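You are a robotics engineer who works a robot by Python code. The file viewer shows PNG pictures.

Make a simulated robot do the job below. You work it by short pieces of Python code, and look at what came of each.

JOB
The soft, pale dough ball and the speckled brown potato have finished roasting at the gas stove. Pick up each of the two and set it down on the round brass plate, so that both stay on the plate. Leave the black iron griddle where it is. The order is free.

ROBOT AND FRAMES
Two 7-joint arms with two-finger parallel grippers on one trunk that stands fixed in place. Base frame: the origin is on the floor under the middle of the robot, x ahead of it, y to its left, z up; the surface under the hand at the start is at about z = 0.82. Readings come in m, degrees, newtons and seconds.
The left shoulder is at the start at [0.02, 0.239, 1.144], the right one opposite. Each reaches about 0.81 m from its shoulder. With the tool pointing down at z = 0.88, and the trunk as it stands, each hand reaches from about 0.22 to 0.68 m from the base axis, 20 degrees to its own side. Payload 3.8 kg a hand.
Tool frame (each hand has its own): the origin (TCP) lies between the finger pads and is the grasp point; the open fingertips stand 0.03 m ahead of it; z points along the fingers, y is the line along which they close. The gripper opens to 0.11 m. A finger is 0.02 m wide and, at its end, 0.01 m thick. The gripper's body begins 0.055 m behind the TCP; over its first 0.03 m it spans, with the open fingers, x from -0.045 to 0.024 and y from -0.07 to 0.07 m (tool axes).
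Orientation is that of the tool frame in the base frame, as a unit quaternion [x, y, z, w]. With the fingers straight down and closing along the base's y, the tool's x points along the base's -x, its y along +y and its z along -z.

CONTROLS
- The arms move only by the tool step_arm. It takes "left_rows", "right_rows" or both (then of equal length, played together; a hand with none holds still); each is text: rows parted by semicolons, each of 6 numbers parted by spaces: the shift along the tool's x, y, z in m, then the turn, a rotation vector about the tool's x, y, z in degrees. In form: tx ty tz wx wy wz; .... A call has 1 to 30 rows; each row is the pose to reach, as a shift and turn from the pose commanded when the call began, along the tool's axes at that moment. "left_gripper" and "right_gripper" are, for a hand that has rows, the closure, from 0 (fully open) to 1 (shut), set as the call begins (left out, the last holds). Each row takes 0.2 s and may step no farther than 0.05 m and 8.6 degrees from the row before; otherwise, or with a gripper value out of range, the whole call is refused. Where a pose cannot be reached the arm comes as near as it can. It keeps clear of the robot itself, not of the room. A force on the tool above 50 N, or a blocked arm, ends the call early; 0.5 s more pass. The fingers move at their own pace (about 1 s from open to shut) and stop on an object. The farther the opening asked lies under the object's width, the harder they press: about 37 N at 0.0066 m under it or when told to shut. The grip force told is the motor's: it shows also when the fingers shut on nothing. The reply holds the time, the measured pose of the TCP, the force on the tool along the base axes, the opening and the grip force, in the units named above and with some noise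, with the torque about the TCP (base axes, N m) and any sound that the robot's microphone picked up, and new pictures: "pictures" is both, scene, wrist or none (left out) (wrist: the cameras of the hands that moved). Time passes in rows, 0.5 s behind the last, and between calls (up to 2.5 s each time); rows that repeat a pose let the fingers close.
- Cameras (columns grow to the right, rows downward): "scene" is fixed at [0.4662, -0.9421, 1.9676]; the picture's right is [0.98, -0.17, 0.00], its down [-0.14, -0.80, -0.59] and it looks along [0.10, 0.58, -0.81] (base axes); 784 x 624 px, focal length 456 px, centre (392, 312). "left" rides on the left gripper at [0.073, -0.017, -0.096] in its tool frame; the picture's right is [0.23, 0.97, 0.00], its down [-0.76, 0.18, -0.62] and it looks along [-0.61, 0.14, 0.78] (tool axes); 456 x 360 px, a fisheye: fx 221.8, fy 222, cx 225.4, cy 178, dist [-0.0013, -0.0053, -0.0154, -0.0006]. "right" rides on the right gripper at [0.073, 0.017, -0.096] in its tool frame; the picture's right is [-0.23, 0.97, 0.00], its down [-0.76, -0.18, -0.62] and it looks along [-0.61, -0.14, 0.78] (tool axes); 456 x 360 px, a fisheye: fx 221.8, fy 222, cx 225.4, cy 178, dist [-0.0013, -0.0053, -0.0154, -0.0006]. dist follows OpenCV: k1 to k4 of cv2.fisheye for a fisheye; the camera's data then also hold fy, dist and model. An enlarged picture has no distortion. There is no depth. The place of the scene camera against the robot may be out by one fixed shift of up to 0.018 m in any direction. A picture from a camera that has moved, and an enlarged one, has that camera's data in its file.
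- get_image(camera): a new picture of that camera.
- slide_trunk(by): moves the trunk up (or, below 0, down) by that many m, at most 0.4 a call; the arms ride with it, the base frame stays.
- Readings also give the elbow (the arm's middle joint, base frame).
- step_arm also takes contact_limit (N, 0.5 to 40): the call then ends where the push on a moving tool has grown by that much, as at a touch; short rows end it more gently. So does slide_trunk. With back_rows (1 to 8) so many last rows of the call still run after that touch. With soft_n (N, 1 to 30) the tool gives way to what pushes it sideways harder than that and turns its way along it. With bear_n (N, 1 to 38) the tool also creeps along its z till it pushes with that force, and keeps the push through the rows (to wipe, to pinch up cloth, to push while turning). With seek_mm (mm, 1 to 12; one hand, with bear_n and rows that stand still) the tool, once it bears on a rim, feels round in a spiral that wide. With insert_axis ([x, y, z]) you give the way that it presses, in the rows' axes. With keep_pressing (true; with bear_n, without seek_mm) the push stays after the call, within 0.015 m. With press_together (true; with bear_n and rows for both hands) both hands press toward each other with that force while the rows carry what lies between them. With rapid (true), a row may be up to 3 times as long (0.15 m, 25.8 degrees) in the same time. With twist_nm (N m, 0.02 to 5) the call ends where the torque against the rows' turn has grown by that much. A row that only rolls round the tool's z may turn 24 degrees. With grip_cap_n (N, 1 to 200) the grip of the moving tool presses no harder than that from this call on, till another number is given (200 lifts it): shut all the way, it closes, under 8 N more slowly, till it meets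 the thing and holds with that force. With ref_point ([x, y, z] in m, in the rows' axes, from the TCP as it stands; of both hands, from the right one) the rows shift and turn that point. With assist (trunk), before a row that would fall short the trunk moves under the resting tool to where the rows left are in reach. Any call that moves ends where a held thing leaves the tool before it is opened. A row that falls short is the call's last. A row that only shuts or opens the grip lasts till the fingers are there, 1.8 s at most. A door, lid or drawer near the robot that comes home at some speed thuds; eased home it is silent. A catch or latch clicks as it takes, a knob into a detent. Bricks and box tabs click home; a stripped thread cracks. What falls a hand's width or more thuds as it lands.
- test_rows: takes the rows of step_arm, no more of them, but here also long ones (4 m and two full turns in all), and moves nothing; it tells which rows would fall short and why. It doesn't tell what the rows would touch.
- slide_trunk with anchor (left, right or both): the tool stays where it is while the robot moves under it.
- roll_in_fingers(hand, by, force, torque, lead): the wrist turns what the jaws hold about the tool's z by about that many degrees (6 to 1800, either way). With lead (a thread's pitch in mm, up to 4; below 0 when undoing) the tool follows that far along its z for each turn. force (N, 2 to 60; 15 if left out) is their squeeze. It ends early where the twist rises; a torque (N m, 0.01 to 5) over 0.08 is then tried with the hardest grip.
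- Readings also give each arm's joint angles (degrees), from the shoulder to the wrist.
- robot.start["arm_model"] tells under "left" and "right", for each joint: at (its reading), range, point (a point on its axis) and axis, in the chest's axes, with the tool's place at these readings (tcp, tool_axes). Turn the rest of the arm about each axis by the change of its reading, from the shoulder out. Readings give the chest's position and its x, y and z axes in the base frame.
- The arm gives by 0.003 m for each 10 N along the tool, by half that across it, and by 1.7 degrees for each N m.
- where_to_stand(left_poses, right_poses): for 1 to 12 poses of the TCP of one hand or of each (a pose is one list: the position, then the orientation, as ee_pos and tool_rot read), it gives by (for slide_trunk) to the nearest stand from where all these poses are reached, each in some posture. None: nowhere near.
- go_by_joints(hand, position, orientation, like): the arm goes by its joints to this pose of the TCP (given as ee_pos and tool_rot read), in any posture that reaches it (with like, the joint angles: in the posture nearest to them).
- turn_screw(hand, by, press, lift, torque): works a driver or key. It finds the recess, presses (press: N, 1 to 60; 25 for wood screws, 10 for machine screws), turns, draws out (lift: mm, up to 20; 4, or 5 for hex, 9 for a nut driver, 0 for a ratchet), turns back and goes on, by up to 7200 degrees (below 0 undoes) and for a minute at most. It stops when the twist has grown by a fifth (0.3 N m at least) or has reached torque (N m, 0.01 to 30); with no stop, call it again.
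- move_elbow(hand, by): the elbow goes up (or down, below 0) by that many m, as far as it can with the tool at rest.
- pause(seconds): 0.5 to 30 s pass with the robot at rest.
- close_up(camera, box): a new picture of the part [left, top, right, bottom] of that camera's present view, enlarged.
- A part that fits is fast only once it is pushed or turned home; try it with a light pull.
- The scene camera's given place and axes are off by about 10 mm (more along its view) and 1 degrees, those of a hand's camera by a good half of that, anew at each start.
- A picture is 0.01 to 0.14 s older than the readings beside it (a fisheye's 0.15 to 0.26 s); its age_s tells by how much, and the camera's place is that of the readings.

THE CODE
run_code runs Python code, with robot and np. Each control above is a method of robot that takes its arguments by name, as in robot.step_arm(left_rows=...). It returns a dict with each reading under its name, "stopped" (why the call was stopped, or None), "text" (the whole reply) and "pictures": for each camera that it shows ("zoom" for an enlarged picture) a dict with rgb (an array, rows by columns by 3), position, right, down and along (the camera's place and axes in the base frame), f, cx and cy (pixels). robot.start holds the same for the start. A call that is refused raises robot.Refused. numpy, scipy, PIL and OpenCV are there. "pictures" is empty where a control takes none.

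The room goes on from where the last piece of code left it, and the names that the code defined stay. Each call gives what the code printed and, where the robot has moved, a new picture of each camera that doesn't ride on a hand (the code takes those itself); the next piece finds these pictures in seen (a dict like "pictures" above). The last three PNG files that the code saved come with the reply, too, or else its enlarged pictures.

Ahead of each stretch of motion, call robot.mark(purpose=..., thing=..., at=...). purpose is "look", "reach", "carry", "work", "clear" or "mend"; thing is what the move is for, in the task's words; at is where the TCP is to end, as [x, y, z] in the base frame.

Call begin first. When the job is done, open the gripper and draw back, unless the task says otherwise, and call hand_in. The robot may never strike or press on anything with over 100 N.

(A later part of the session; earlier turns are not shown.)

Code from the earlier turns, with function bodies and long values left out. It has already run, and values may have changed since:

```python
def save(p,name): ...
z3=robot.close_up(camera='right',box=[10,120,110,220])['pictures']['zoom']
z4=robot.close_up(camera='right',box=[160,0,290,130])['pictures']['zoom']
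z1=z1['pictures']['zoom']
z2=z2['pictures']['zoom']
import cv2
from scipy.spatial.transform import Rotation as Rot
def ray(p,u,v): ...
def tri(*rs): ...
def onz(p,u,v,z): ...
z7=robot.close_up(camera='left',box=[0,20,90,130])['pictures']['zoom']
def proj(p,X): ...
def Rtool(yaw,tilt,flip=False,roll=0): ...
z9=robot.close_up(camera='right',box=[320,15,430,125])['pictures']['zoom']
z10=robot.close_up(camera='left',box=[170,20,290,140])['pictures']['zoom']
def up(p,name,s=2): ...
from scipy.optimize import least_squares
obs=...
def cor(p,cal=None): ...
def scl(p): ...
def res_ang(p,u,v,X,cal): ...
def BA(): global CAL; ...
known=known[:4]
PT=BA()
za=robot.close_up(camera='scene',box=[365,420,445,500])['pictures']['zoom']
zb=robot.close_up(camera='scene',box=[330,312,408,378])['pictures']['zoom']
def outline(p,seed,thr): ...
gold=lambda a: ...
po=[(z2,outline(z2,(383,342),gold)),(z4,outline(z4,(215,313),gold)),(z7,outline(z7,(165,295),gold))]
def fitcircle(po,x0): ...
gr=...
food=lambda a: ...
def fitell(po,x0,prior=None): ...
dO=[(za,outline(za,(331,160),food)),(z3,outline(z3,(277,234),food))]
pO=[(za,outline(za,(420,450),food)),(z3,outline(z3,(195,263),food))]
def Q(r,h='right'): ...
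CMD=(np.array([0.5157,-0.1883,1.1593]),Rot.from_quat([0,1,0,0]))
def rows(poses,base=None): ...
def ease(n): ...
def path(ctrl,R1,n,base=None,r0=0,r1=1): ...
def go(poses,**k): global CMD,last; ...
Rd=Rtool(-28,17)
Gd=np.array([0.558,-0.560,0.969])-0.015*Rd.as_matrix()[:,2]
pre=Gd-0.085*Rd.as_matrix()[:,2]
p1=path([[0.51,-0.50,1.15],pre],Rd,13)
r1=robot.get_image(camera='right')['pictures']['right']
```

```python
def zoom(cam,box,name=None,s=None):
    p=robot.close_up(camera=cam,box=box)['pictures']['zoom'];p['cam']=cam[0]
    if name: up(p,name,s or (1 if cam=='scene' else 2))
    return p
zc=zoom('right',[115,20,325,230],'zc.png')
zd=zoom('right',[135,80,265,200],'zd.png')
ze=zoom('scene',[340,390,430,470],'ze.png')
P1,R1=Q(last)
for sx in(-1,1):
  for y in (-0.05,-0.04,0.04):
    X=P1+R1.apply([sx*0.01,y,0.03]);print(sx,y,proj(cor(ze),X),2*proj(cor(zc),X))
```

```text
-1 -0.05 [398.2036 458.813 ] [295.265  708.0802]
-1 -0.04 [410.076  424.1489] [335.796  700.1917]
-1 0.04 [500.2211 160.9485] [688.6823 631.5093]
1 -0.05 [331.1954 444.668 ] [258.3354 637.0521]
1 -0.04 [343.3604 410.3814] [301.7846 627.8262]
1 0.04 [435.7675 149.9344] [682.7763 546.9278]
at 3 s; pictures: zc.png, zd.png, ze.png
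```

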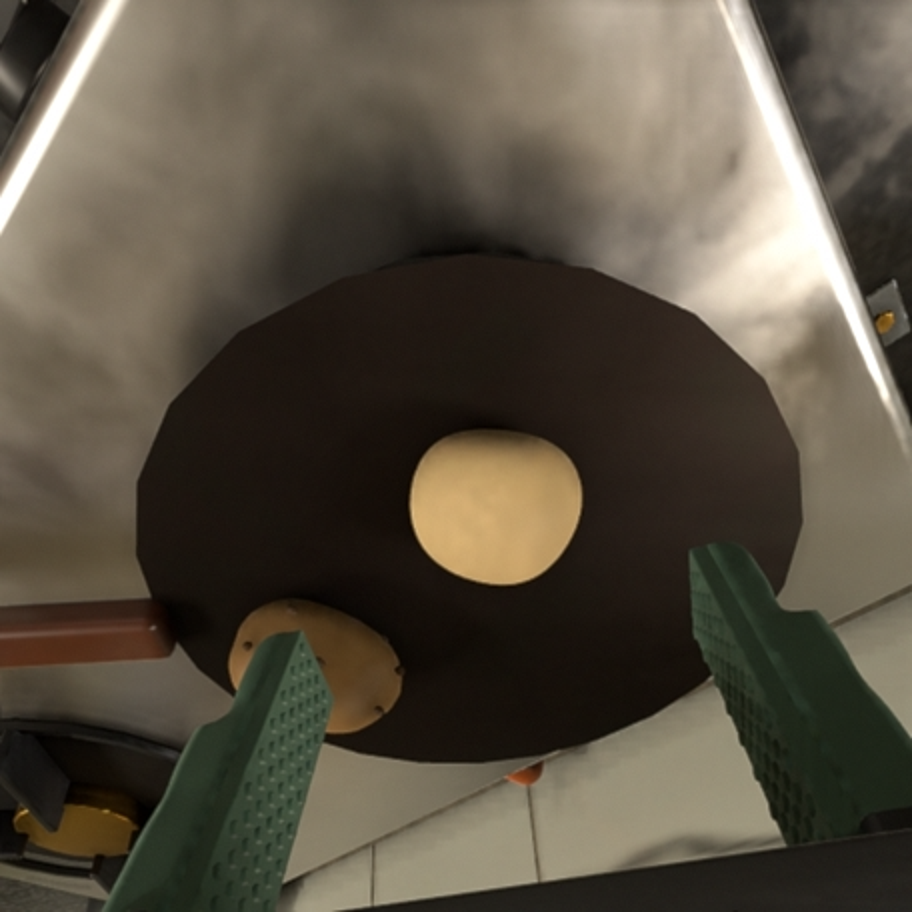

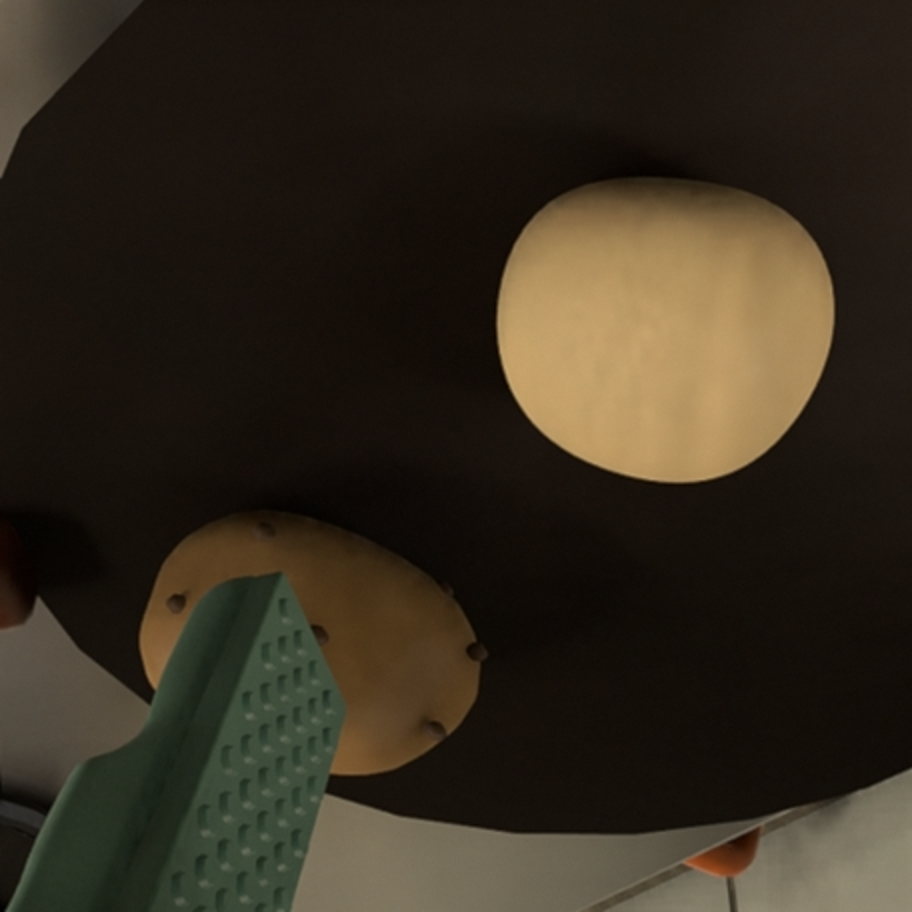

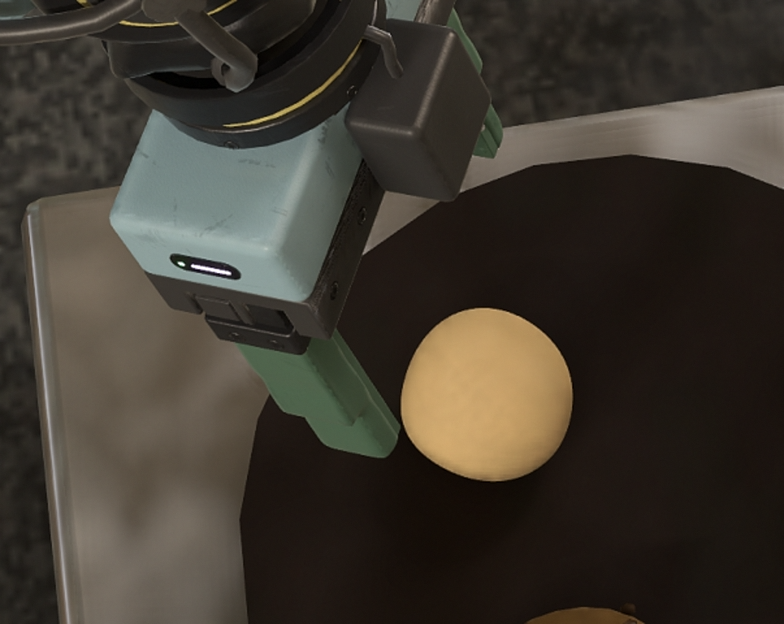

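```python
known+= [(ze,400,428,P1+R1.apply([-0.01,-0.04,0.03]),0.6),(ze,494,158,P1+R1.apply([-0.01,0.04,0.03]),0.6),
 (zc,302/2,630/2,P1+R1.apply([0.01,-0.04,0.03]),2),(zc,334/2,700/2,P1+R1.apply([-0.01,-0.04,0.03]),2),(zc,689/2,549/2,P1+R1.apply([0.01,0.04,0.03]),2)]
obs['dough']=[(za,331,160,1),(z3,277,234,1),(zd,665/2,326/2,2)]
PT=BA()
ea=[(344,435),(363,397),(474,391),(473,374),(449,473),(503,510),(310,473),(321,428)]
ed=[(176,603),(266,528),(320,633),(435,730),(477,652),(447,590)]
for a in ea:
    for d in ed:
        X,e=tri(ray(cor(za),*a),ray(cor(zd),d[0]/2,d[1]/2))
        if e[0]<0.002: print(a,d,X,round(e[0],4),proj(cor(z3),X))
gr=[(z1,[(204,240),(557,240),(375,69),(385,420)]),(ze,[(632,154),(728,167),(535,165),(240,518),(258,418)]),(za,[(84,286),(102,185),(146,95),(93,390),(130,492),(191,580)]),(z3,[(126,195),(155,154),(405,345),(350,346)]),
(zc,[(u/2,v/2) for u,v in [(137,497),(170,403),(240,329),(345,278),(468,253),(592,268),(697,314),(765,378),(800,452),(802,522),(137,553),(450,763)]])]
print('griddle',fitcircle(gr,[0.58,-0.6,0.95,0.115]))
print('plate',fitcircle(po,[0.53,-0.2,0.84,0.085]))
dO=dO[:2]+[(zd,outline(zd,(332,163),lambda a:a[...,0]>55))]
print(fitell(dO,[0.558,-0.56,0.969,.024,.025,.024,0]))
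pO=pO[:2]+[(zd,np.array([(139,640),(150,590),(175,548),(215,520),(260,511),(310,517),(370,540),(420,570),(460,605),(480,670),(472,710),(430,750),(390,770),(345,775),(148,678)])/2)]
print(fitell(pO,[0.566,-0.65,0.972,.033,.024,.024,15]))
```

```text
{'s': array([ 0.0134, -0.0065,  0.0007,  0.0156, -0.0024, -0.0127]), 'r': array([-0.0022, -0.003 , -0.005 , -0.0013, -0.0019,  0.0016]), 'l': array([-0.0004, -0.001 ,  0.0126, -0.    ,  0.0092, -0.0028])} 10.515591128723464
dough [ 0.5603 -0.5603  0.9689] [0.0019 0.0019 0.0028] [0.14, 0.25, 0.54]
potato [ 0.5687 -0.651   0.9722] [0.0031 0.0036 0.0049] [0.49, 0.55]
stovec [ 0.4324 -0.4525  0.9086] [0.0021 0.0024 0.0036] [0.2, 0.15]
d1 [ 0.6803 -0.1797  0.8394] [0.0021 0.0018 0.0026] [0.2, 0.12, 0.21]
d2 [ 0.7057 -0.1795  0.8379] [0.0022 0.0018 0.0026] [0.06, 0.12, 0.37]
d3 [ 0.7046 -0.2397  0.8386] [0.0021 0.0018 0.0026] [0.09, 0.15, 0.24]
d4 [ 0.6804 -0.2394  0.8382] [0.0021 0.0017 0.0025] [0.21, 0.13, 0.32]
T [ 0.6929 -0.2642  0.8391] [0.002  0.0018 0.0026] [0.08, 0.16, 0.41]
s1 [0.6507 0.2608 0.5479] [0.0042 0.005  0.0074] [0.14, 0.21, 0.08]
s2 [0.7299 0.2615 0.5494] [0.0045 0.0051 0.0074] [0.13, 0.18, 0.06]
s3 [0.7475 0.419  0.5489] [0.0051 0.0075 0.0093] [0.04, 0.17, 0.12]
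s4 [0.504  0.1849 0.5481] [0.0039 0.004  0.007 ] [0.1, 0.09]
s5 [0.5629 0.4158 0.548 ] [0.0045 0.007  0.0094] [0.04, 0.03]
s6 [0.4473 0.4147 0.5471] [0.0047 0.0067 0.0094] [0.02, 0.02]
sp1 [ 0.4314 -0.1259  0.8444] [0.0025 0.0022 0.0039] [0.46, 0.82, 0.94]
sp2 [ 0.4311 -0.2178  0.8479] [0.0022 0.0023 0.0042] [0.55, 0.5, 0.52]
sp3 [ 0.3668 -0.2175  0.8449] [0.0024 0.0021 0.0038] [0.12, 0.21, 0.4]
plate [ 0.53   -0.2051  0.8208] [0.005  0.004  0.0117] [1.91, 1.23]
handle [ 0.5256 -0.6836  0.9549] [0.0038 0.0047 0.0065] [0.29, 0.34]
[0.18, 0.12, 0.31, 1.05, 0.54, 0.39, 0.52, 0.66, 1.03]
(344, 435) (266, 528) [ 0.549  -0.6383  0.9668] 0.0017 [188.4254 239.6085]
(363, 397) (320, 633) [ 0.5564 -0.6342  0.9871] 0.0004 [177.6229 261.0643]
(474, 391) (435, 730) [ 0.5863 -0.6385  0.9902] 0.0001 [204.4638 291.1552]
(474, 391) (477, 652) [ 0.5892 -0.6326  0.9735] 0.0015 [230.4617 279.2402]
(473, 374) (435, 730) [ 0.5854 -0.6355  0.9926] 0.0013 [203.7063 291.886 ]
(473, 374) (477, 652) [ 0.5883 -0.6296  0.9762] 0.0 [229.5765 280.0289]
(310, 473) (176, 603) [ 0.5391 -0.6503  0.9813] 0.0004 [147.165  243.3917]
(321, 428) (266, 528) [ 0.5448 -0.6355  0.9704] 0.0004 [182.1223 237.4951]
griddle (array([ 0.5981, -0.5997,  0.9549,  0.1146]), np.float64(0.0019945026376181787))
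plate (array([ 0.5352, -0.2071,  0.8306,  0.085 ]), np.float64(0.0007058162305939162))
(array([ 0.5604, -0.5607,  0.9703,  0.0255,  0.0249,  0.0158,  2.4334]), np.float64(0.0006762960005734103))
(array([ 0.5682, -0.6511,  0.9749,  0.0321,  0.0243,  0.0184,  5.147 ]), np.float64(0.0014913128561066969))
at 3 s; pictures: none, as the robot has not moved
```

```python
obs['eB']=[(za,363,397,.3),(zd,320/2,633/2,.7),(z3,180,259,.5)]
obs['eC']=[(za,474,391,.3),(zd,435/2,730/2,.6),(z3,208,289,.5)]
obs['eC2']=[(za,473,374,.3),(zd,477/2,652/2,.6),(z3,232,278,.5)]
obs['eF']=[(za,310,473,.3),(zd,176/2,603/2,.6),(z3,152,242,.5)]
obs['eG']=[(za,321,428,.3),(zd,266/2,528/2,.6),(z3,187,236,.5)]
obs.pop('plate');obs.pop('potato');obs.pop('handle')
PT=BA()
g,_=fitcircle(gr,[0.58,-0.6,0.95,0.115]);print(g)
for p,c in gr: print(np.array([np.linalg.norm(onz(cor(p),u,v,g[2])[:2]-g[:2])-g[3] for u,v in c]))
for z in (0.948,0.952,0.956,0.96):
  for nm,sub in (('scene',gr[1:3]+gr[:1]),('hand',gr[4:])):
    pts=np.array([onz(cor(p),u,v,z)[:2] for p,c in sub for u,v in c])
    s=least_squares(lambda x:np.linalg.norm(pts-x[:2],axis=1)-x[2],[0.6,-0.6,0.115]);print(z,nm,s.x,np.std(s.fun))
print(fitell(dO,[0.558,-0.56,0.969,.024,.025,.024,0]))
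print(fitell(pO,[0.566,-0.65,0.972,.033,.024,.024,15]))
print('plate',fitcircle(po,[0.53,-0.2,0.84,0.085]))
```

```text
{'s': array([ 0.0134, -0.0095, -0.0001,  0.013 , -0.0024, -0.013 ]), 'r': array([-0.0017, -0.0032, -0.0062, -0.0028, -0.0044, -0.0009]), 'l': array([-0.0003, -0.0012,  0.0126,  0.0009,  0.0082, -0.0042])} 11.014576607091305
dough [ 0.5599 -0.5605  0.9701] [0.0018 0.0018 0.0026] [0.17, 0.2, 0.46]
stovec [ 0.4322 -0.4535  0.91  ] [0.0019 0.0022 0.0033] [0.08, 0.06]
d1 [ 0.6802 -0.1805  0.8396] [0.0021 0.0015 0.0025] [0.21, 0.14, 0.24]
d2 [ 0.7057 -0.1804  0.8381] [0.0022 0.0016 0.0025] [0.06, 0.12, 0.36]
d3 [ 0.7045 -0.2406  0.839 ] [0.0021 0.0015 0.0025] [0.09, 0.14, 0.22]
d4 [ 0.6803 -0.2403  0.8386] [0.0021 0.0015 0.0024] [0.21, 0.14, 0.31]
T [ 0.6929 -0.2652  0.8396] [0.002  0.0015 0.0024] [0.09, 0.18, 0.44]
s1 [0.6505 0.2596 0.5463] [0.0043 0.0047 0.0067] [0.16, 0.23, 0.08]
s2 [0.7298 0.2604 0.5477] [0.0045 0.0048 0.0066] [0.11, 0.16, 0.06]
s3 [0.7475 0.4182 0.5465] [0.005  0.007  0.0082] [0.01, 0.18, 0.14]
s4 [0.5036 0.1836 0.5464] [0.004  0.0036 0.0063] [0.1, 0.09]
s5 [0.5626 0.4151 0.5451] [0.0046 0.0066 0.0082] [0.05, 0.04]
s6 [0.4467 0.414  0.5441] [0.0047 0.0064 0.0082] [0.03, 0.02]
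sp1 [ 0.431  -0.1268  0.8447] [0.0025 0.002  0.0038] [0.42, 0.7, 0.9]
sp2 [ 0.4308 -0.2187  0.8484] [0.0022 0.0021 0.0042] [0.55, 0.54, 0.56]
sp3 [ 0.3664 -0.2185  0.8455] [0.0023 0.0019 0.0037] [0.22, 0.1, 0.35]
eB [ 0.5563 -0.6345  0.9874] [0.0011 0.0012 0.0014] [0.03, 0.21, 0.23]
eC [ 0.5863 -0.6388  0.9903] [0.0011 0.0012 0.0014] [0.04, 0.08, 0.14]
eC2 [ 0.5883 -0.6299  0.9763] [0.0012 0.0012 0.0015] [0.11, 0.09, 0.19]
eF [ 0.539  -0.6506  0.9814] [0.001  0.0012 0.0014] [0.06, 0.08, 0.21]
eG [ 0.5448 -0.6358  0.9703] [0.0011 0.0012 0.0015] [0.1, 0.14, 0.23]
[0.14, 0.3, 0.69, 0.92, 0.48, 0.45, 0.62, 0.86, 1.58]
[ 0.5982 -0.6     0.9546  0.115 ]
[-0.0006 -0.0003 -0.0004 -0.0006]
[ 0.      0.0001 -0.0002  0.0002  0.0002]
[ 0.0001  0.0001 -0.0003  0.0002  0.0003  0.0005]
[-0.0004 -0.0003  0.01   -0.0019]
[-0.0004  0.0002  0.0005 -0.0001  0.0004 -0.     -0.     -0.0001  0.0001
 -0.0003 -0.0001  0.0019]
0.948 scene [ 0.5988 -0.5977  0.1157] 0.00030554719652473765
0.948 hand [ 0.6042 -0.6047  0.1199] 0.00043851258550168783
0.952 scene [ 0.5983 -0.5991  0.1152] 0.0003043551349738833
0.952 hand [ 0.6009 -0.6022  0.1173] 0.0004291595564932615
0.956 scene [ 0.5978 -0.6004  0.1148] 0.00030316307342304565
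0.956 hand [ 0.5976 -0.5996  0.1148] 0.00041980652748495415
0.96 scene [ 0.5974 -0.6017  0.1143] 0.00030197101187218797
0.96 hand [ 0.5943 -0.597   0.1122] 0.0004104534984766837
(array([ 0.5599, -0.5611,  0.9718,  0.0256,  0.025 ,  0.0156, -0.8908]), np.float64(0.0006199819957207351))
(array([ 0.5679, -0.6516,  0.9762,  0.0319,  0.0245,  0.0196,  6.2115]), np.float64(0.0017753401831131453))
plate (array([ 0.535 , -0.2081,  0.831 ,  0.0851]), np.float64(0.0006604670965558253))
at 3 s; pictures: none, as the robot has not moved
```

```python
Gd=np.array([0.560,-0.5608,0.970])-0.0214*Rd.as_matrix()[:,2]
robot.mark(purpose='reach',thing='dough ball',at=[float(v) for v in Gd])
go(path([Gd],Rd,6))
r2=robot.get_image(camera='right')['pictures']['right'];r2['cam']='r';up(r2,'r2.png')
if not last['stopped'] and np.linalg.norm(last['right_contact_force'])<3:
    go([CMD],right_gripper=1.0,grip_cap_n=4)
    r3=robot.get_image(camera='right')['pictures']['right'];r3['cam']='r';up(r3,'r3.png')
```

```text
time_s: 4.7
left_ee_pos: [0.5113, 0.2556, 1.1778]
left_tool_rot: [0.0, 1.0, 0.001, 0.0]
left_contact_force: [-0.3, -0.3, -0.2]
left_wrist_torque: [-0.04, 0.0, 0.0]
left_finger_gap: 0.1098
left_grip_force: 0.0
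left_joint angles: [108.4, 35.2, -78.9, 70.8, 97.9, -115.2, 38.9]
left_elbow: [0.2846, 0.3998, 1.2366]
right_ee_pos: [0.554, -0.5598, 0.9923]
right_tool_rot: [0.236, 0.96, -0.034, 0.144]
right_contact_force: [1.1, -0.3, 0.6]
right_wrist_torque: [0.05, -0.01, -0.03]
right_finger_gap: 0.08
right_grip_force: 0.0
right_joint angles: [95.5, 59.7, -93.7, 59.3, 84.2, -77.2, 28.0]
right_elbow: [0.208, -0.5021, 1.1592]
right joints allow a turn about the tool's z of: [140.0, -200.0]
trunk travel left (down, up): [-0.24, 0.33]
chest position: [0.0002, 0.0003, 1.1441]
chest axes: [[1.0, 0.0, 0.0], [0.0, 1.0, 0.0], [0.0, 0.0, 1.0]]
time_s: 8.4
left_ee_pos: [0.5113, 0.2556, 1.1778]
left_tool_rot: [0.0, 1.0, 0.001, 0.0]
left_contact_force: [0.1, 0.1, 0.0]
left_mean force: [-0.04, 0.07, -0.09]
left_wrist_torque: [-0.01, -0.01, 0.02]
left_finger_gap: 0.1098
left_grip_force: 0.0
left_joint angles: [108.4, 35.2, -78.9, 70.8, 97.9, -115.2, 38.9]
left_elbow: [0.2846, 0.3998, 1.2366]
right_ee_pos: [0.554, -0.5593, 0.992]
right_tool_rot: [0.238, 0.96, -0.036, 0.146]
right_contact_force: [-1.4, -0.2, 0.8]
right_mean force: [0.0, 0.04, 0.2]
right_wrist_torque: [-0.01, -0.03, 0.01]
right_finger_gap: 0.0326
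right_grip_force: 2.9
right_joint angles: [95.5, 59.7, -93.7, 59.7, 83.7, -77.1, 28.4]
right_elbow: [0.203, -0.5003, 1.1595]
right joints allow a turn about the tool's z of: [140.0, -200.0]
trunk travel left (down, up): [-0.24, 0.33]
chest position: [0.0002, 0.0004, 1.1441]
chest axes: [[1.0, 0.0, 0.0], [0.0, 1.0, -0.0001], [0.0, 0.0001, 1.0]]
at 8 s; pictures: scene, r2.png, r3.png
```

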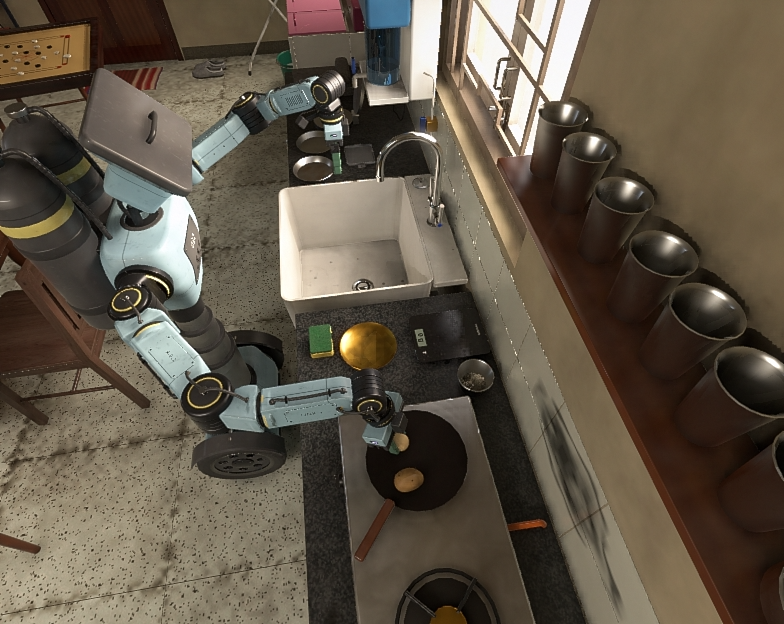

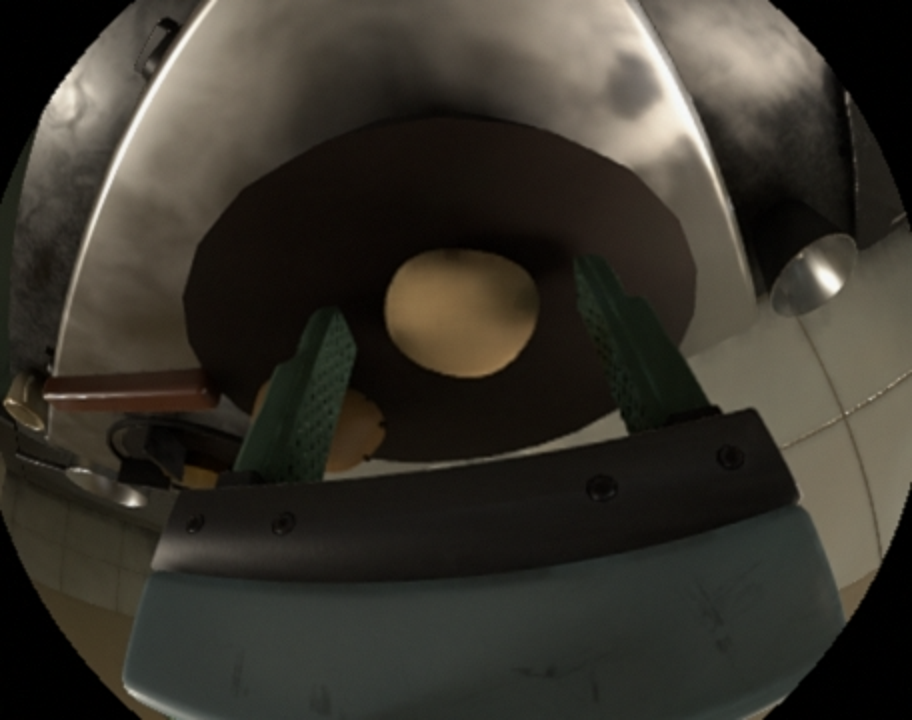

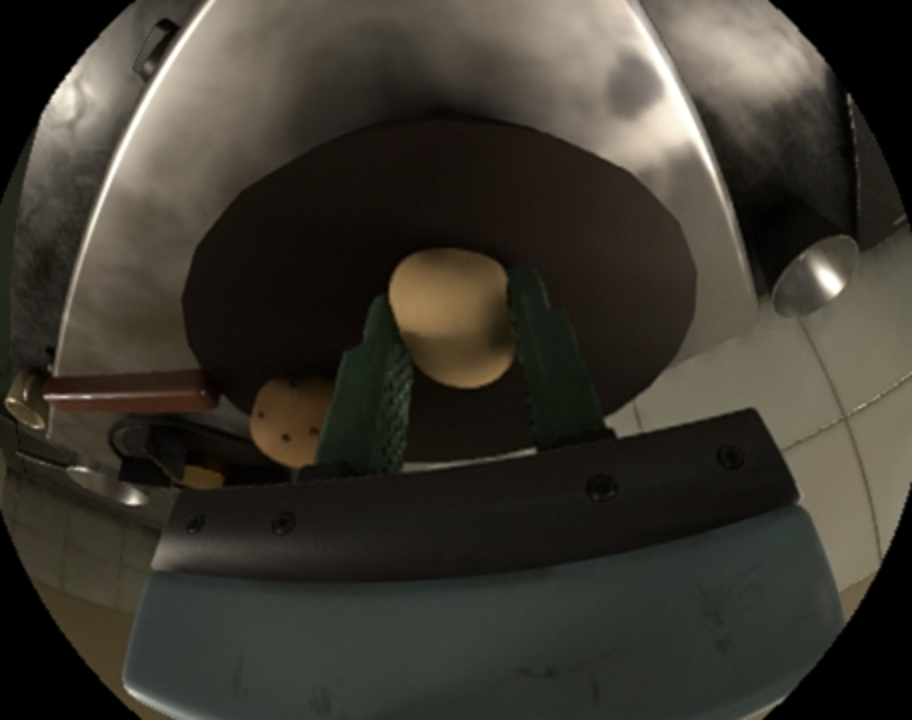

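```python
rr=robot.close_up(camera='right',box=[160,100,300,240]);print(rr['text'],{k:v for k,v in rr.items() if 'right' in k})
zf=rr['pictures']['zoom'];zf['cam']='r';up(zf,'zf.png')
zg=zoom('scene',[355,405,435,500],'zg.png')
```

```text
3.01 times; it has an f, cx and cy of its own {}
at 8 s; pictures: zf.png, zg.png
```

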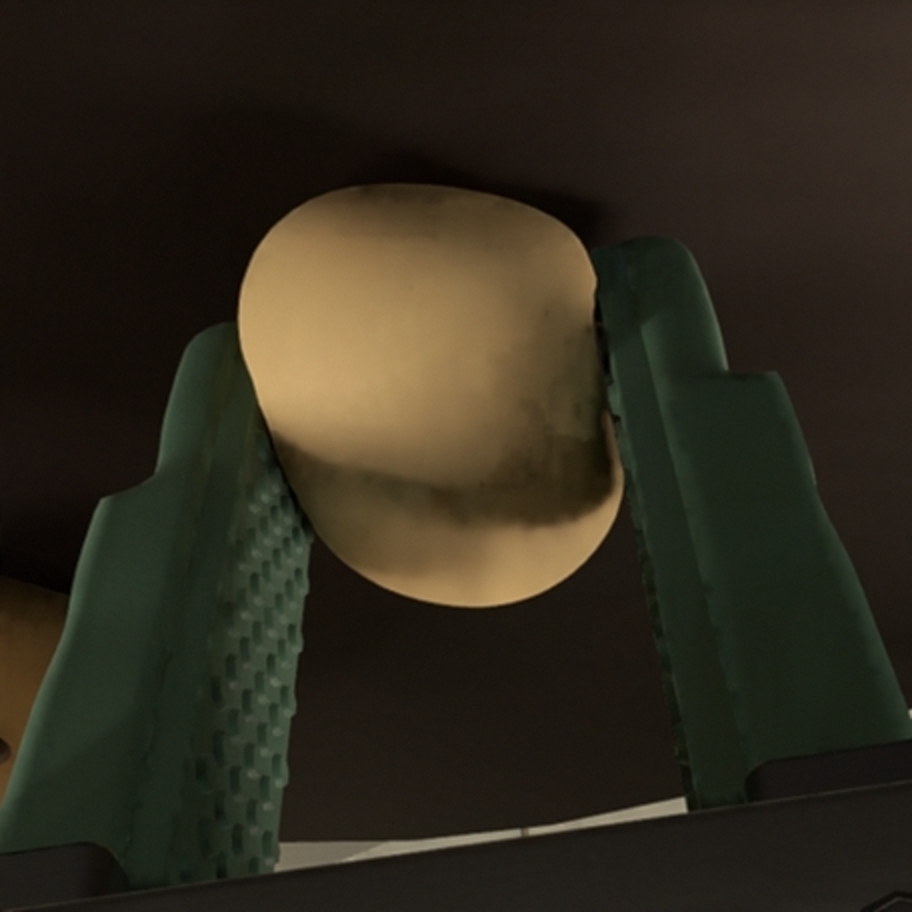

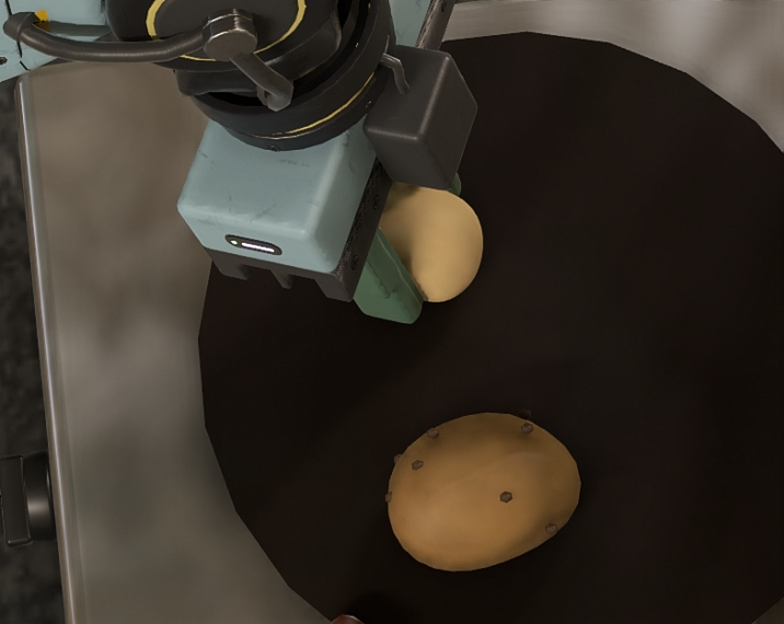

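```python
Rp=Rtool(0,17)
Pd=np.array([0.570,-0.200,0.838])-0.0214*Rp.as_matrix()[:,2]
robot.mark(purpose='carry',thing='dough ball',at=[float(v) for v in Pd])
go(path([Gd+[0,0,0.035],Gd+[-0.004,0.02,0.05]],Rd,5),grip_cap_n=3)
r4=robot.get_image(camera='right')['pictures']['right'];r4['cam']='r';up(r4,'r4.png')
zh=zoom('right',[105,110,275,250],'zh.png')
zi=zoom('scene',[355,395,435,500],'zi.png')
```

```text
time_s: 9.9
left_ee_pos: [0.5113, 0.2555, 1.1778]
left_tool_rot: [0.0, 1.0, 0.001, 0.0]
left_contact_force: [-0.7, 0.1, -1.0]
left_wrist_torque: [-0.03, -0.02, -0.02]
left_finger_gap: 0.1098
left_grip_force: 0.1
left_joint angles: [108.4, 35.2, -78.9, 70.8, 97.9, -115.2, 38.9]
left_elbow: [0.2846, 0.3998, 1.2366]
right_ee_pos: [0.5508, -0.5365, 1.0414]
right_tool_rot: [0.237, 0.96, -0.037, 0.144]
right_contact_force: [0.5, -0.9, -0.9]
right_wrist_torque: [-0.01, 0.02, 0.0]
right_finger_gap: 0.0289
right_grip_force: 2.7
right_joint angles: [100.3, 59.4, -91.7, 63.5, 82.4, -84.1, 31.6]
right_elbow: [0.206, -0.5021, 1.1792]
right joints allow a turn about the tool's z of: [140.0, -200.0]
trunk travel left (down, up): [-0.24, 0.33]
chest position: [0.0002, 0.0003, 1.1441]
chest axes: [[1.0, 0.0, 0.0], [0.0, 1.0, 0.0], [0.0, 0.0, 1.0]]
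at 10 s; pictures: scene, r4.png, zh.png, zi.png
```

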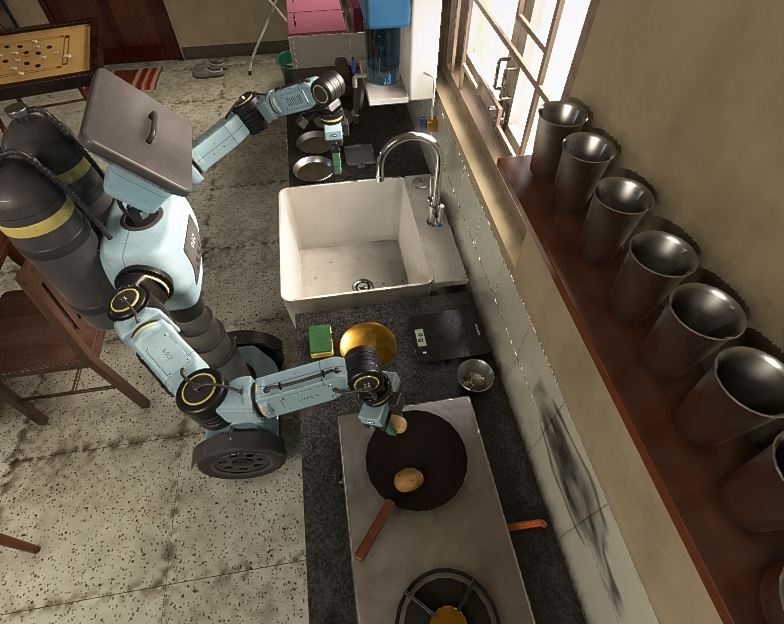

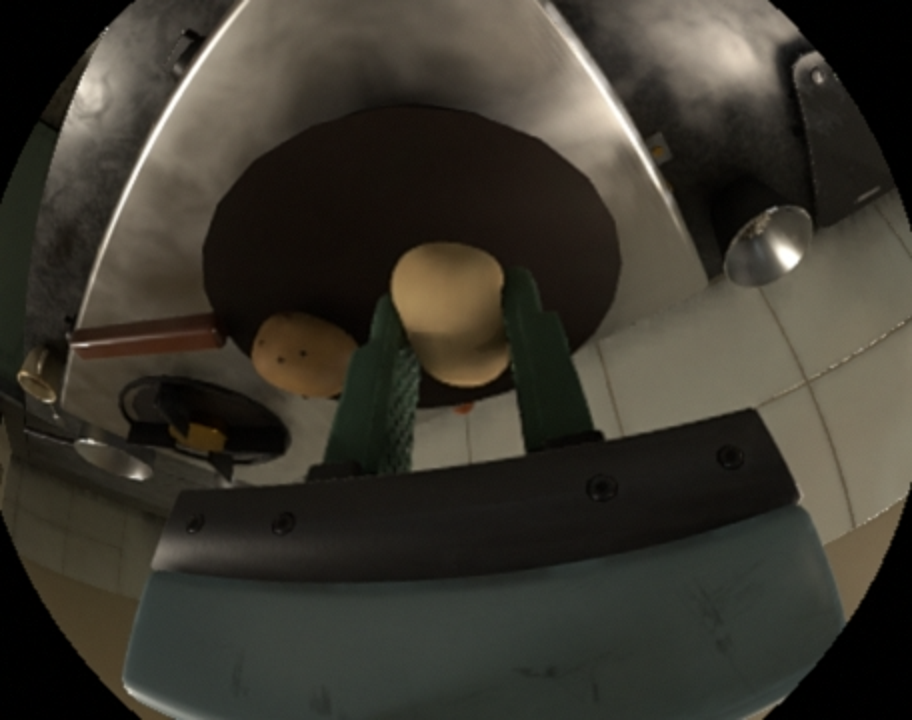

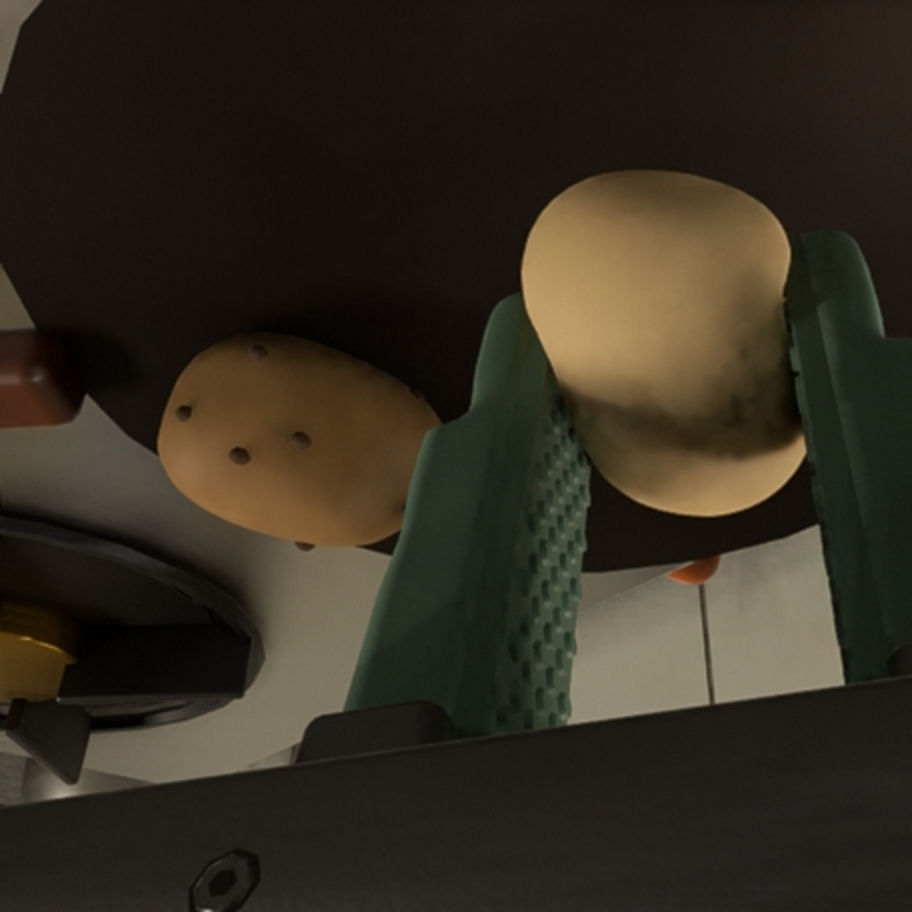

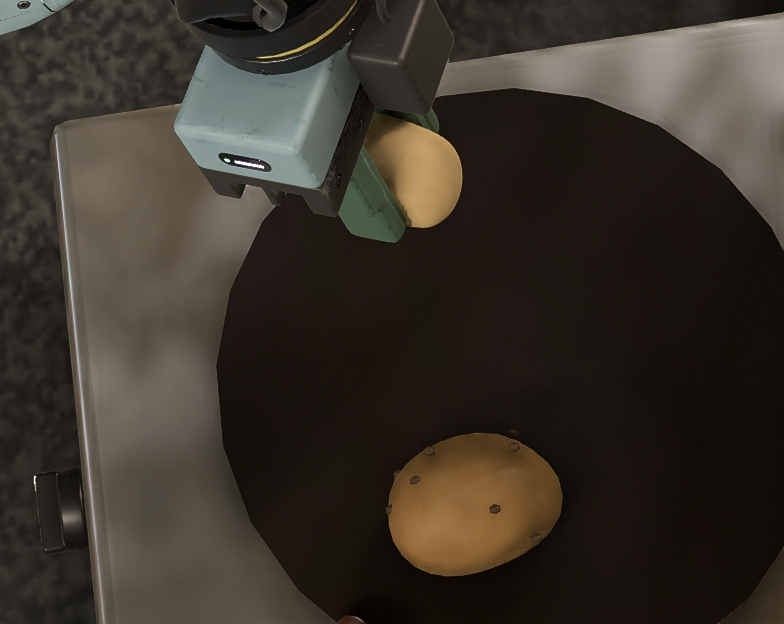

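```python
p2=path([[0.55,-0.42,1.08],[0.56,-0.20,1.04],Pd+[0,0,0.025]],Rp,16)
print(np.array([p for p,_ in p2]))
t=robot.test_rows(right_rows=rows(p2+[(Pd,Rp)]))['text'];print(t)
if 'every row' in t:
    go(p2,right_gripper=0.736)
    r5=robot.get_image(camera='right')['pictures']['right'];r5['cam']='r';up(r5,'r5.png')
    zj=zoom('right',[110,0,330,220],'zj.png')
    zk=zoom('scene',[325,295,425,380],'zk.png')
```

```text
[[ 0.5505 -0.5274  1.0437]
 [ 0.5505 -0.5114  1.0477]
 [ 0.5508 -0.4899  1.0514]
 [ 0.5512 -0.4634  1.054 ]
 [ 0.5519 -0.4327  1.0546]
 [ 0.5528 -0.3989  1.0522]
 [ 0.554  -0.3633  1.0464]
 [ 0.5554 -0.3274  1.0364]
 [ 0.5569 -0.2931  1.0221]
 [ 0.5585 -0.2624  1.0033]
 [ 0.56   -0.2372  0.9807]
 [ 0.5613 -0.219   0.956 ]
 [ 0.5623 -0.2079  0.9319]
 [ 0.563  -0.2024  0.9108]
 [ 0.5635 -0.2004  0.8944]
 [ 0.5637 -0.2     0.8835]]
every row is in reach
time_s: 13.7
left_ee_pos: [0.5114, 0.2553, 1.1782]
left_tool_rot: [0.0, 1.0, 0.001, 0.0]
left_contact_force: [0.4, -1.1, 0.1]
left_wrist_torque: [0.01, 0.0, 0.02]
left_finger_gap: 0.1098
left_grip_force: 0.1
left_joint angles: [108.3, 35.2, -78.9, 70.9, 97.9, -115.2, 39.0]
left_elbow: [0.2859, 0.3991, 1.2358]
right_ee_pos: [0.5648, -0.1977, 0.8825]
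right_tool_rot: [-0.001, 0.989, -0.001, 0.146]
right_contact_force: [-0.3, 0.5, -0.1]
right_wrist_torque: [-0.01, 0.04, 0.0]
right_finger_gap: 0.0286
right_grip_force: 1.3
right_joint angles: [86.5, 35.5, -98.9, 85.0, 74.3, -68.4, 53.7]
right_elbow: [0.2973, -0.4024, 1.123]
right joints allow a turn about the tool's z of: [120.0, -220.0]
trunk travel left (down, up): [-0.24, 0.33]
chest position: [0.0012, 0.0009, 1.1439]
chest axes: [[1.0, 0.0, -0.0001], [0.0, 1.0, 0.0], [0.0001, 0.0, 1.0]]
at 14 s; pictures: scene, r5.png, zj.png, zk.png
```

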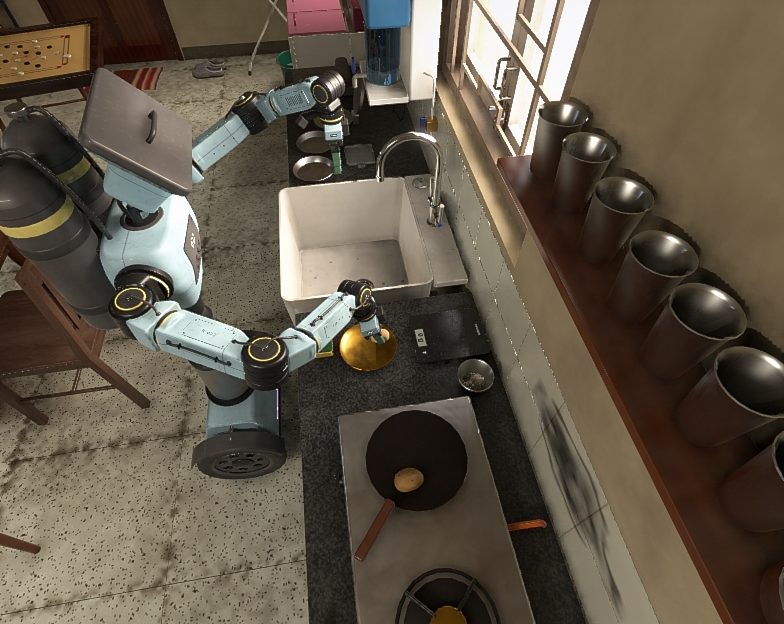

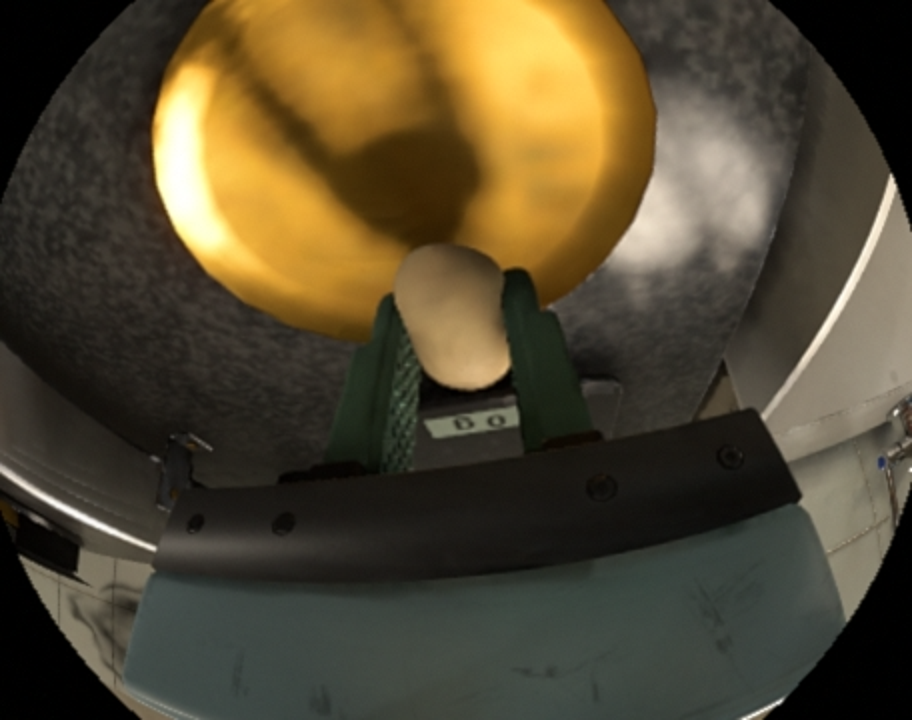

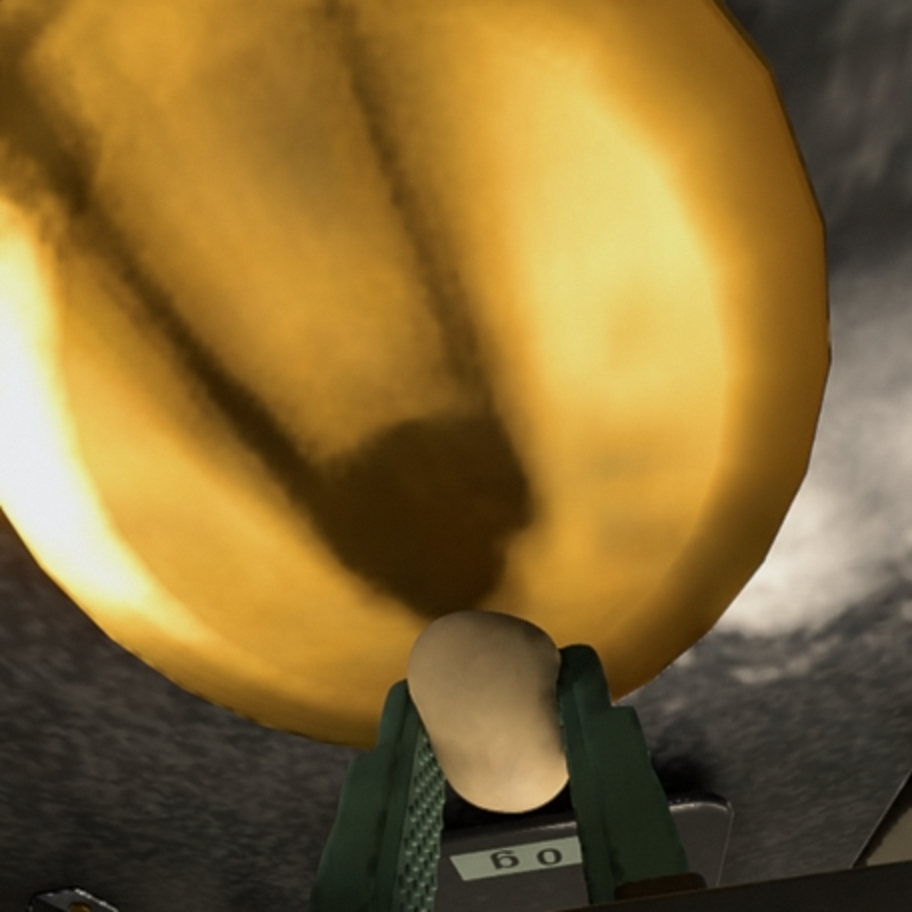

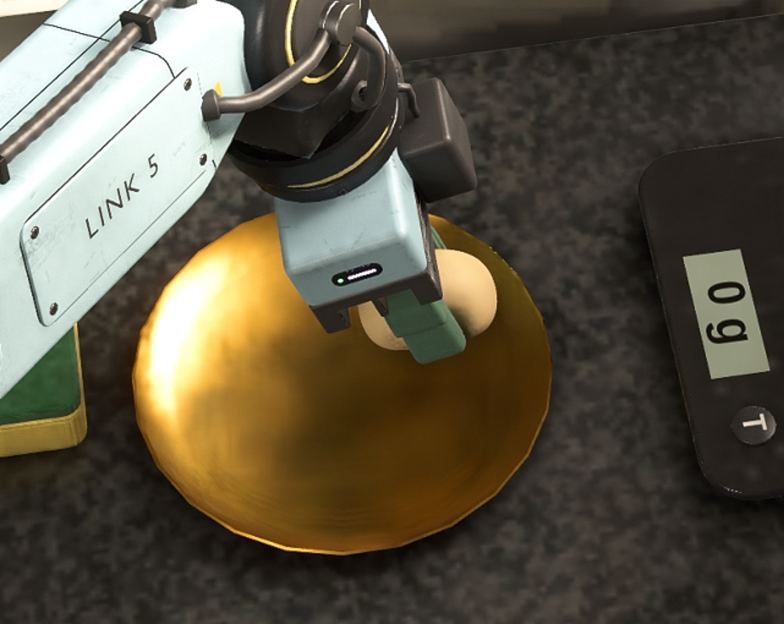

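```python
rim=[(zj,np.array([(770,68),(825,223),(831,358),(808,470),(765,561),(706,634),(108,635),(45,572),(185,690),(265,724),(345,744)])/2),(r5,np.array([(153,140),(165,68),(205,8),(160,195)])/2)]
print(fitcircle(rim*4+po[:2],[0.53,-0.2,0.83,0.085]))
for z in (0.826,0.829,0.832,0.835):
    pts=np.array([onz(cor(p),u,v,z)[:2] for p,c in rim for u,v in c])
    s=least_squares(lambda x:np.linalg.norm(pts-x[:2],axis=1)-x[2],[0.53,-0.2,0.085]);print(z,s.x,np.std(s.fun))
for z in (0.816,0.820,0.824):
    pts=np.array([onz(cor(zj),u/2,v/2,z)[:2] for u,v in [(730,370),(715,255),(680,175),(720,465),(685,550),(630,610),(60,350),(85,460),(140,560),(220,635)]])
    s=least_squares(lambda x:np.linalg.norm(pts-x[:2],axis=1)-x[2],[0.53,-0.2,0.065]);print('floor',z,s.x,np.std(s.fun))
print(2*proj(cor(zj),PT['d4']),2*proj(cor(zj),PT['d3']))
```

```text
(array([ 0.5352, -0.208 ,  0.8313,  0.085 ]), np.float64(0.0005911330288591593))
0.826 [ 0.5386 -0.2086  0.0889] 0.0003960222410823873
0.829 [ 0.5368 -0.208   0.0868] 0.00038664239580602134
0.832 [ 0.5349 -0.2073  0.0846] 0.00037726255052972435
0.835 [ 0.5331 -0.2067  0.0825] 0.0003678827052534298
floor 0.816 [ 0.537  -0.2081  0.0726] 0.0007222258503649399
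floor 0.82 [ 0.5348 -0.2074  0.0705] 0.0007010867575563752
floor 0.824 [ 0.5325 -0.2066  0.0683] 0.0006799476647478063
[448.0463 855.8796] [461.8969 879.948 ]
at 14 s; pictures: none, as the robot has not moved
```

```python
go(path([Pd],Rp,4))
if not last['stopped']:
    robot.mark(purpose='clear',thing='dough ball',at=[float(v) for v in Pd])
    go([CMD],right_gripper=0.30,grip_cap_n=10)
r6=robot.get_image(camera='right')['pictures']['right'];r6['cam']='r';up(r6,'r6.png')
zl=zoom('scene',[325,295,425,380],'zl.png')
pO2=[pO[0],pO[2],(zh,np.array([(158,445),(163,410),(178,375),(210,347),(245,334),(290,335),(340,352),(390,377),(430,408),(390,537),(350,547),(280,539),(220,520),(175,485)])/2)]
print(fitell(pO2,[0.566,-0.65,0.972,.033,.024,.024,15]))
pts=np.array([onz(cor(za),u,v,0.977)[:2] for u,v in pO[0][1]])
for yaw in (-30,-20,-10,0,10,20,30):
    a=np.radians(yaw);n=np.array([-np.sin(a),np.cos(a)]);t=np.array([np.cos(a),np.sin(a)])
    s=pts@n;print(yaw,round(np.ptp(s),4),pts[s.argmax()],pts[s.argmin()],round((pts[s.argmax()]-pts[s.argmin()])@t,4))
print('handle end',tri(ray(cor(z1),180,583),ray(cor(r4),72/2,345/2),ray(cor(r1),106/2,322/2)))
```

```text
time_s: 14.8
left_ee_pos: [0.511, 0.2556, 1.178]
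left_tool_rot: [0.0, 1.0, 0.001, 0.0]
left_contact_force: [1.2, 0.1, -0.6]
left_wrist_torque: [-0.03, -0.04, 0.01]
left_finger_gap: 0.1098
left_grip_force: 0.1
left_joint angles: [108.3, 35.3, -78.9, 70.9, 97.9, -115.1, 39.0]
left_elbow: [0.2859, 0.3991, 1.2358]
right_ee_pos: [0.5632, -0.2001, 0.8589]
right_tool_rot: [-0.001, 0.989, -0.001, 0.147]
right_contact_force: [-0.1, 0.5, 4.1]
right_wrist_torque: [0.01, -0.02, 0.0]
right_finger_gap: 0.0289
right_grip_force: 2.0
right_joint angles: [84.1, 35.3, -99.3, 84.1, 72.4, -66.3, 53.9]
right_elbow: [0.2971, -0.398, 1.1101]
right joints allow a turn about the tool's z of: [120.0, -230.0]
trunk travel left (down, up): [-0.24, 0.33]
chest position: [0.0008, 0.001, 1.1438]
chest axes: [[1.0, 0.0, 0.0003], [0.0, 1.0, -0.0001], [-0.0003, 0.0001, 1.0]]
time_s: 15.6
left_ee_pos: [0.5113, 0.2556, 1.1778]
left_tool_rot: [0.0, 1.0, 0.001, 0.0]
left_contact_force: [0.7, 0.3, -0.1]
left_mean force: [-0.28, 0.11, -0.13]
left_wrist_torque: [-0.01, 0.0, -0.01]
left_finger_gap: 0.1098
left_grip_force: 0.0
left_joint angles: [108.3, 35.2, -78.9, 70.9, 97.9, -115.1, 39.0]
left_elbow: [0.2859, 0.3991, 1.2358]
right_ee_pos: [0.5636, -0.2013, 0.8563]
right_tool_rot: [-0.001, 0.989, -0.001, 0.147]
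right_contact_force: [-0.3, -0.4, 0.0]
right_mean force: [0.11, 0.05, 0.77]
right_wrist_torque: [0.0, -0.01, 0.01]
right_finger_gap: 0.0769
right_grip_force: 0.1
right_joint angles: [83.9, 35.4, -99.4, 84.2, 72.3, -66.1, 54.0]
right_elbow: [0.2967, -0.4033, 1.109]
right joints allow a turn about the tool's z of: [120.0, -230.0]
trunk travel left (down, up): [-0.24, 0.33]
chest position: [0.0011, 0.0009, 1.1438]
chest axes: [[1.0, 0.0, 0.0], [0.0, 1.0, 0.0], [0.0, 0.0, 1.0]]
(array([ 0.5688, -0.6514,  0.9738,  0.0321,  0.0236,  0.0216,  7.6068]), np.float64(0.0008621254701515401))
-30 0.0552 [ 0.5886 -0.6323] [ 0.5496 -0.6736] 0.0131
-20 0.0529 [ 0.5829 -0.6294] [ 0.5496 -0.6736] 0.0162
-10 0.0502 [ 0.5788 -0.6285] [ 0.5543 -0.6751] 0.0161
0 0.0486 [ 0.5699 -0.6276] [ 0.5624 -0.6762] 0.0076
10 0.0477 [ 0.5612 -0.6287] [ 0.5725 -0.6752] -0.003
20 0.0486 [ 0.5537 -0.6314] [ 0.5832 -0.6724] -0.0137
30 0.0509 [ 0.5506 -0.6331] [ 0.5884 -0.67  ] -0.0143
handle end (array([ 0.442 , -0.781 ,  0.9613]), [0.003895445555698509, 0.0018479892892881709, 0.002080112032481144])
at 16 s; pictures: scene, r6.png, zl.png
```

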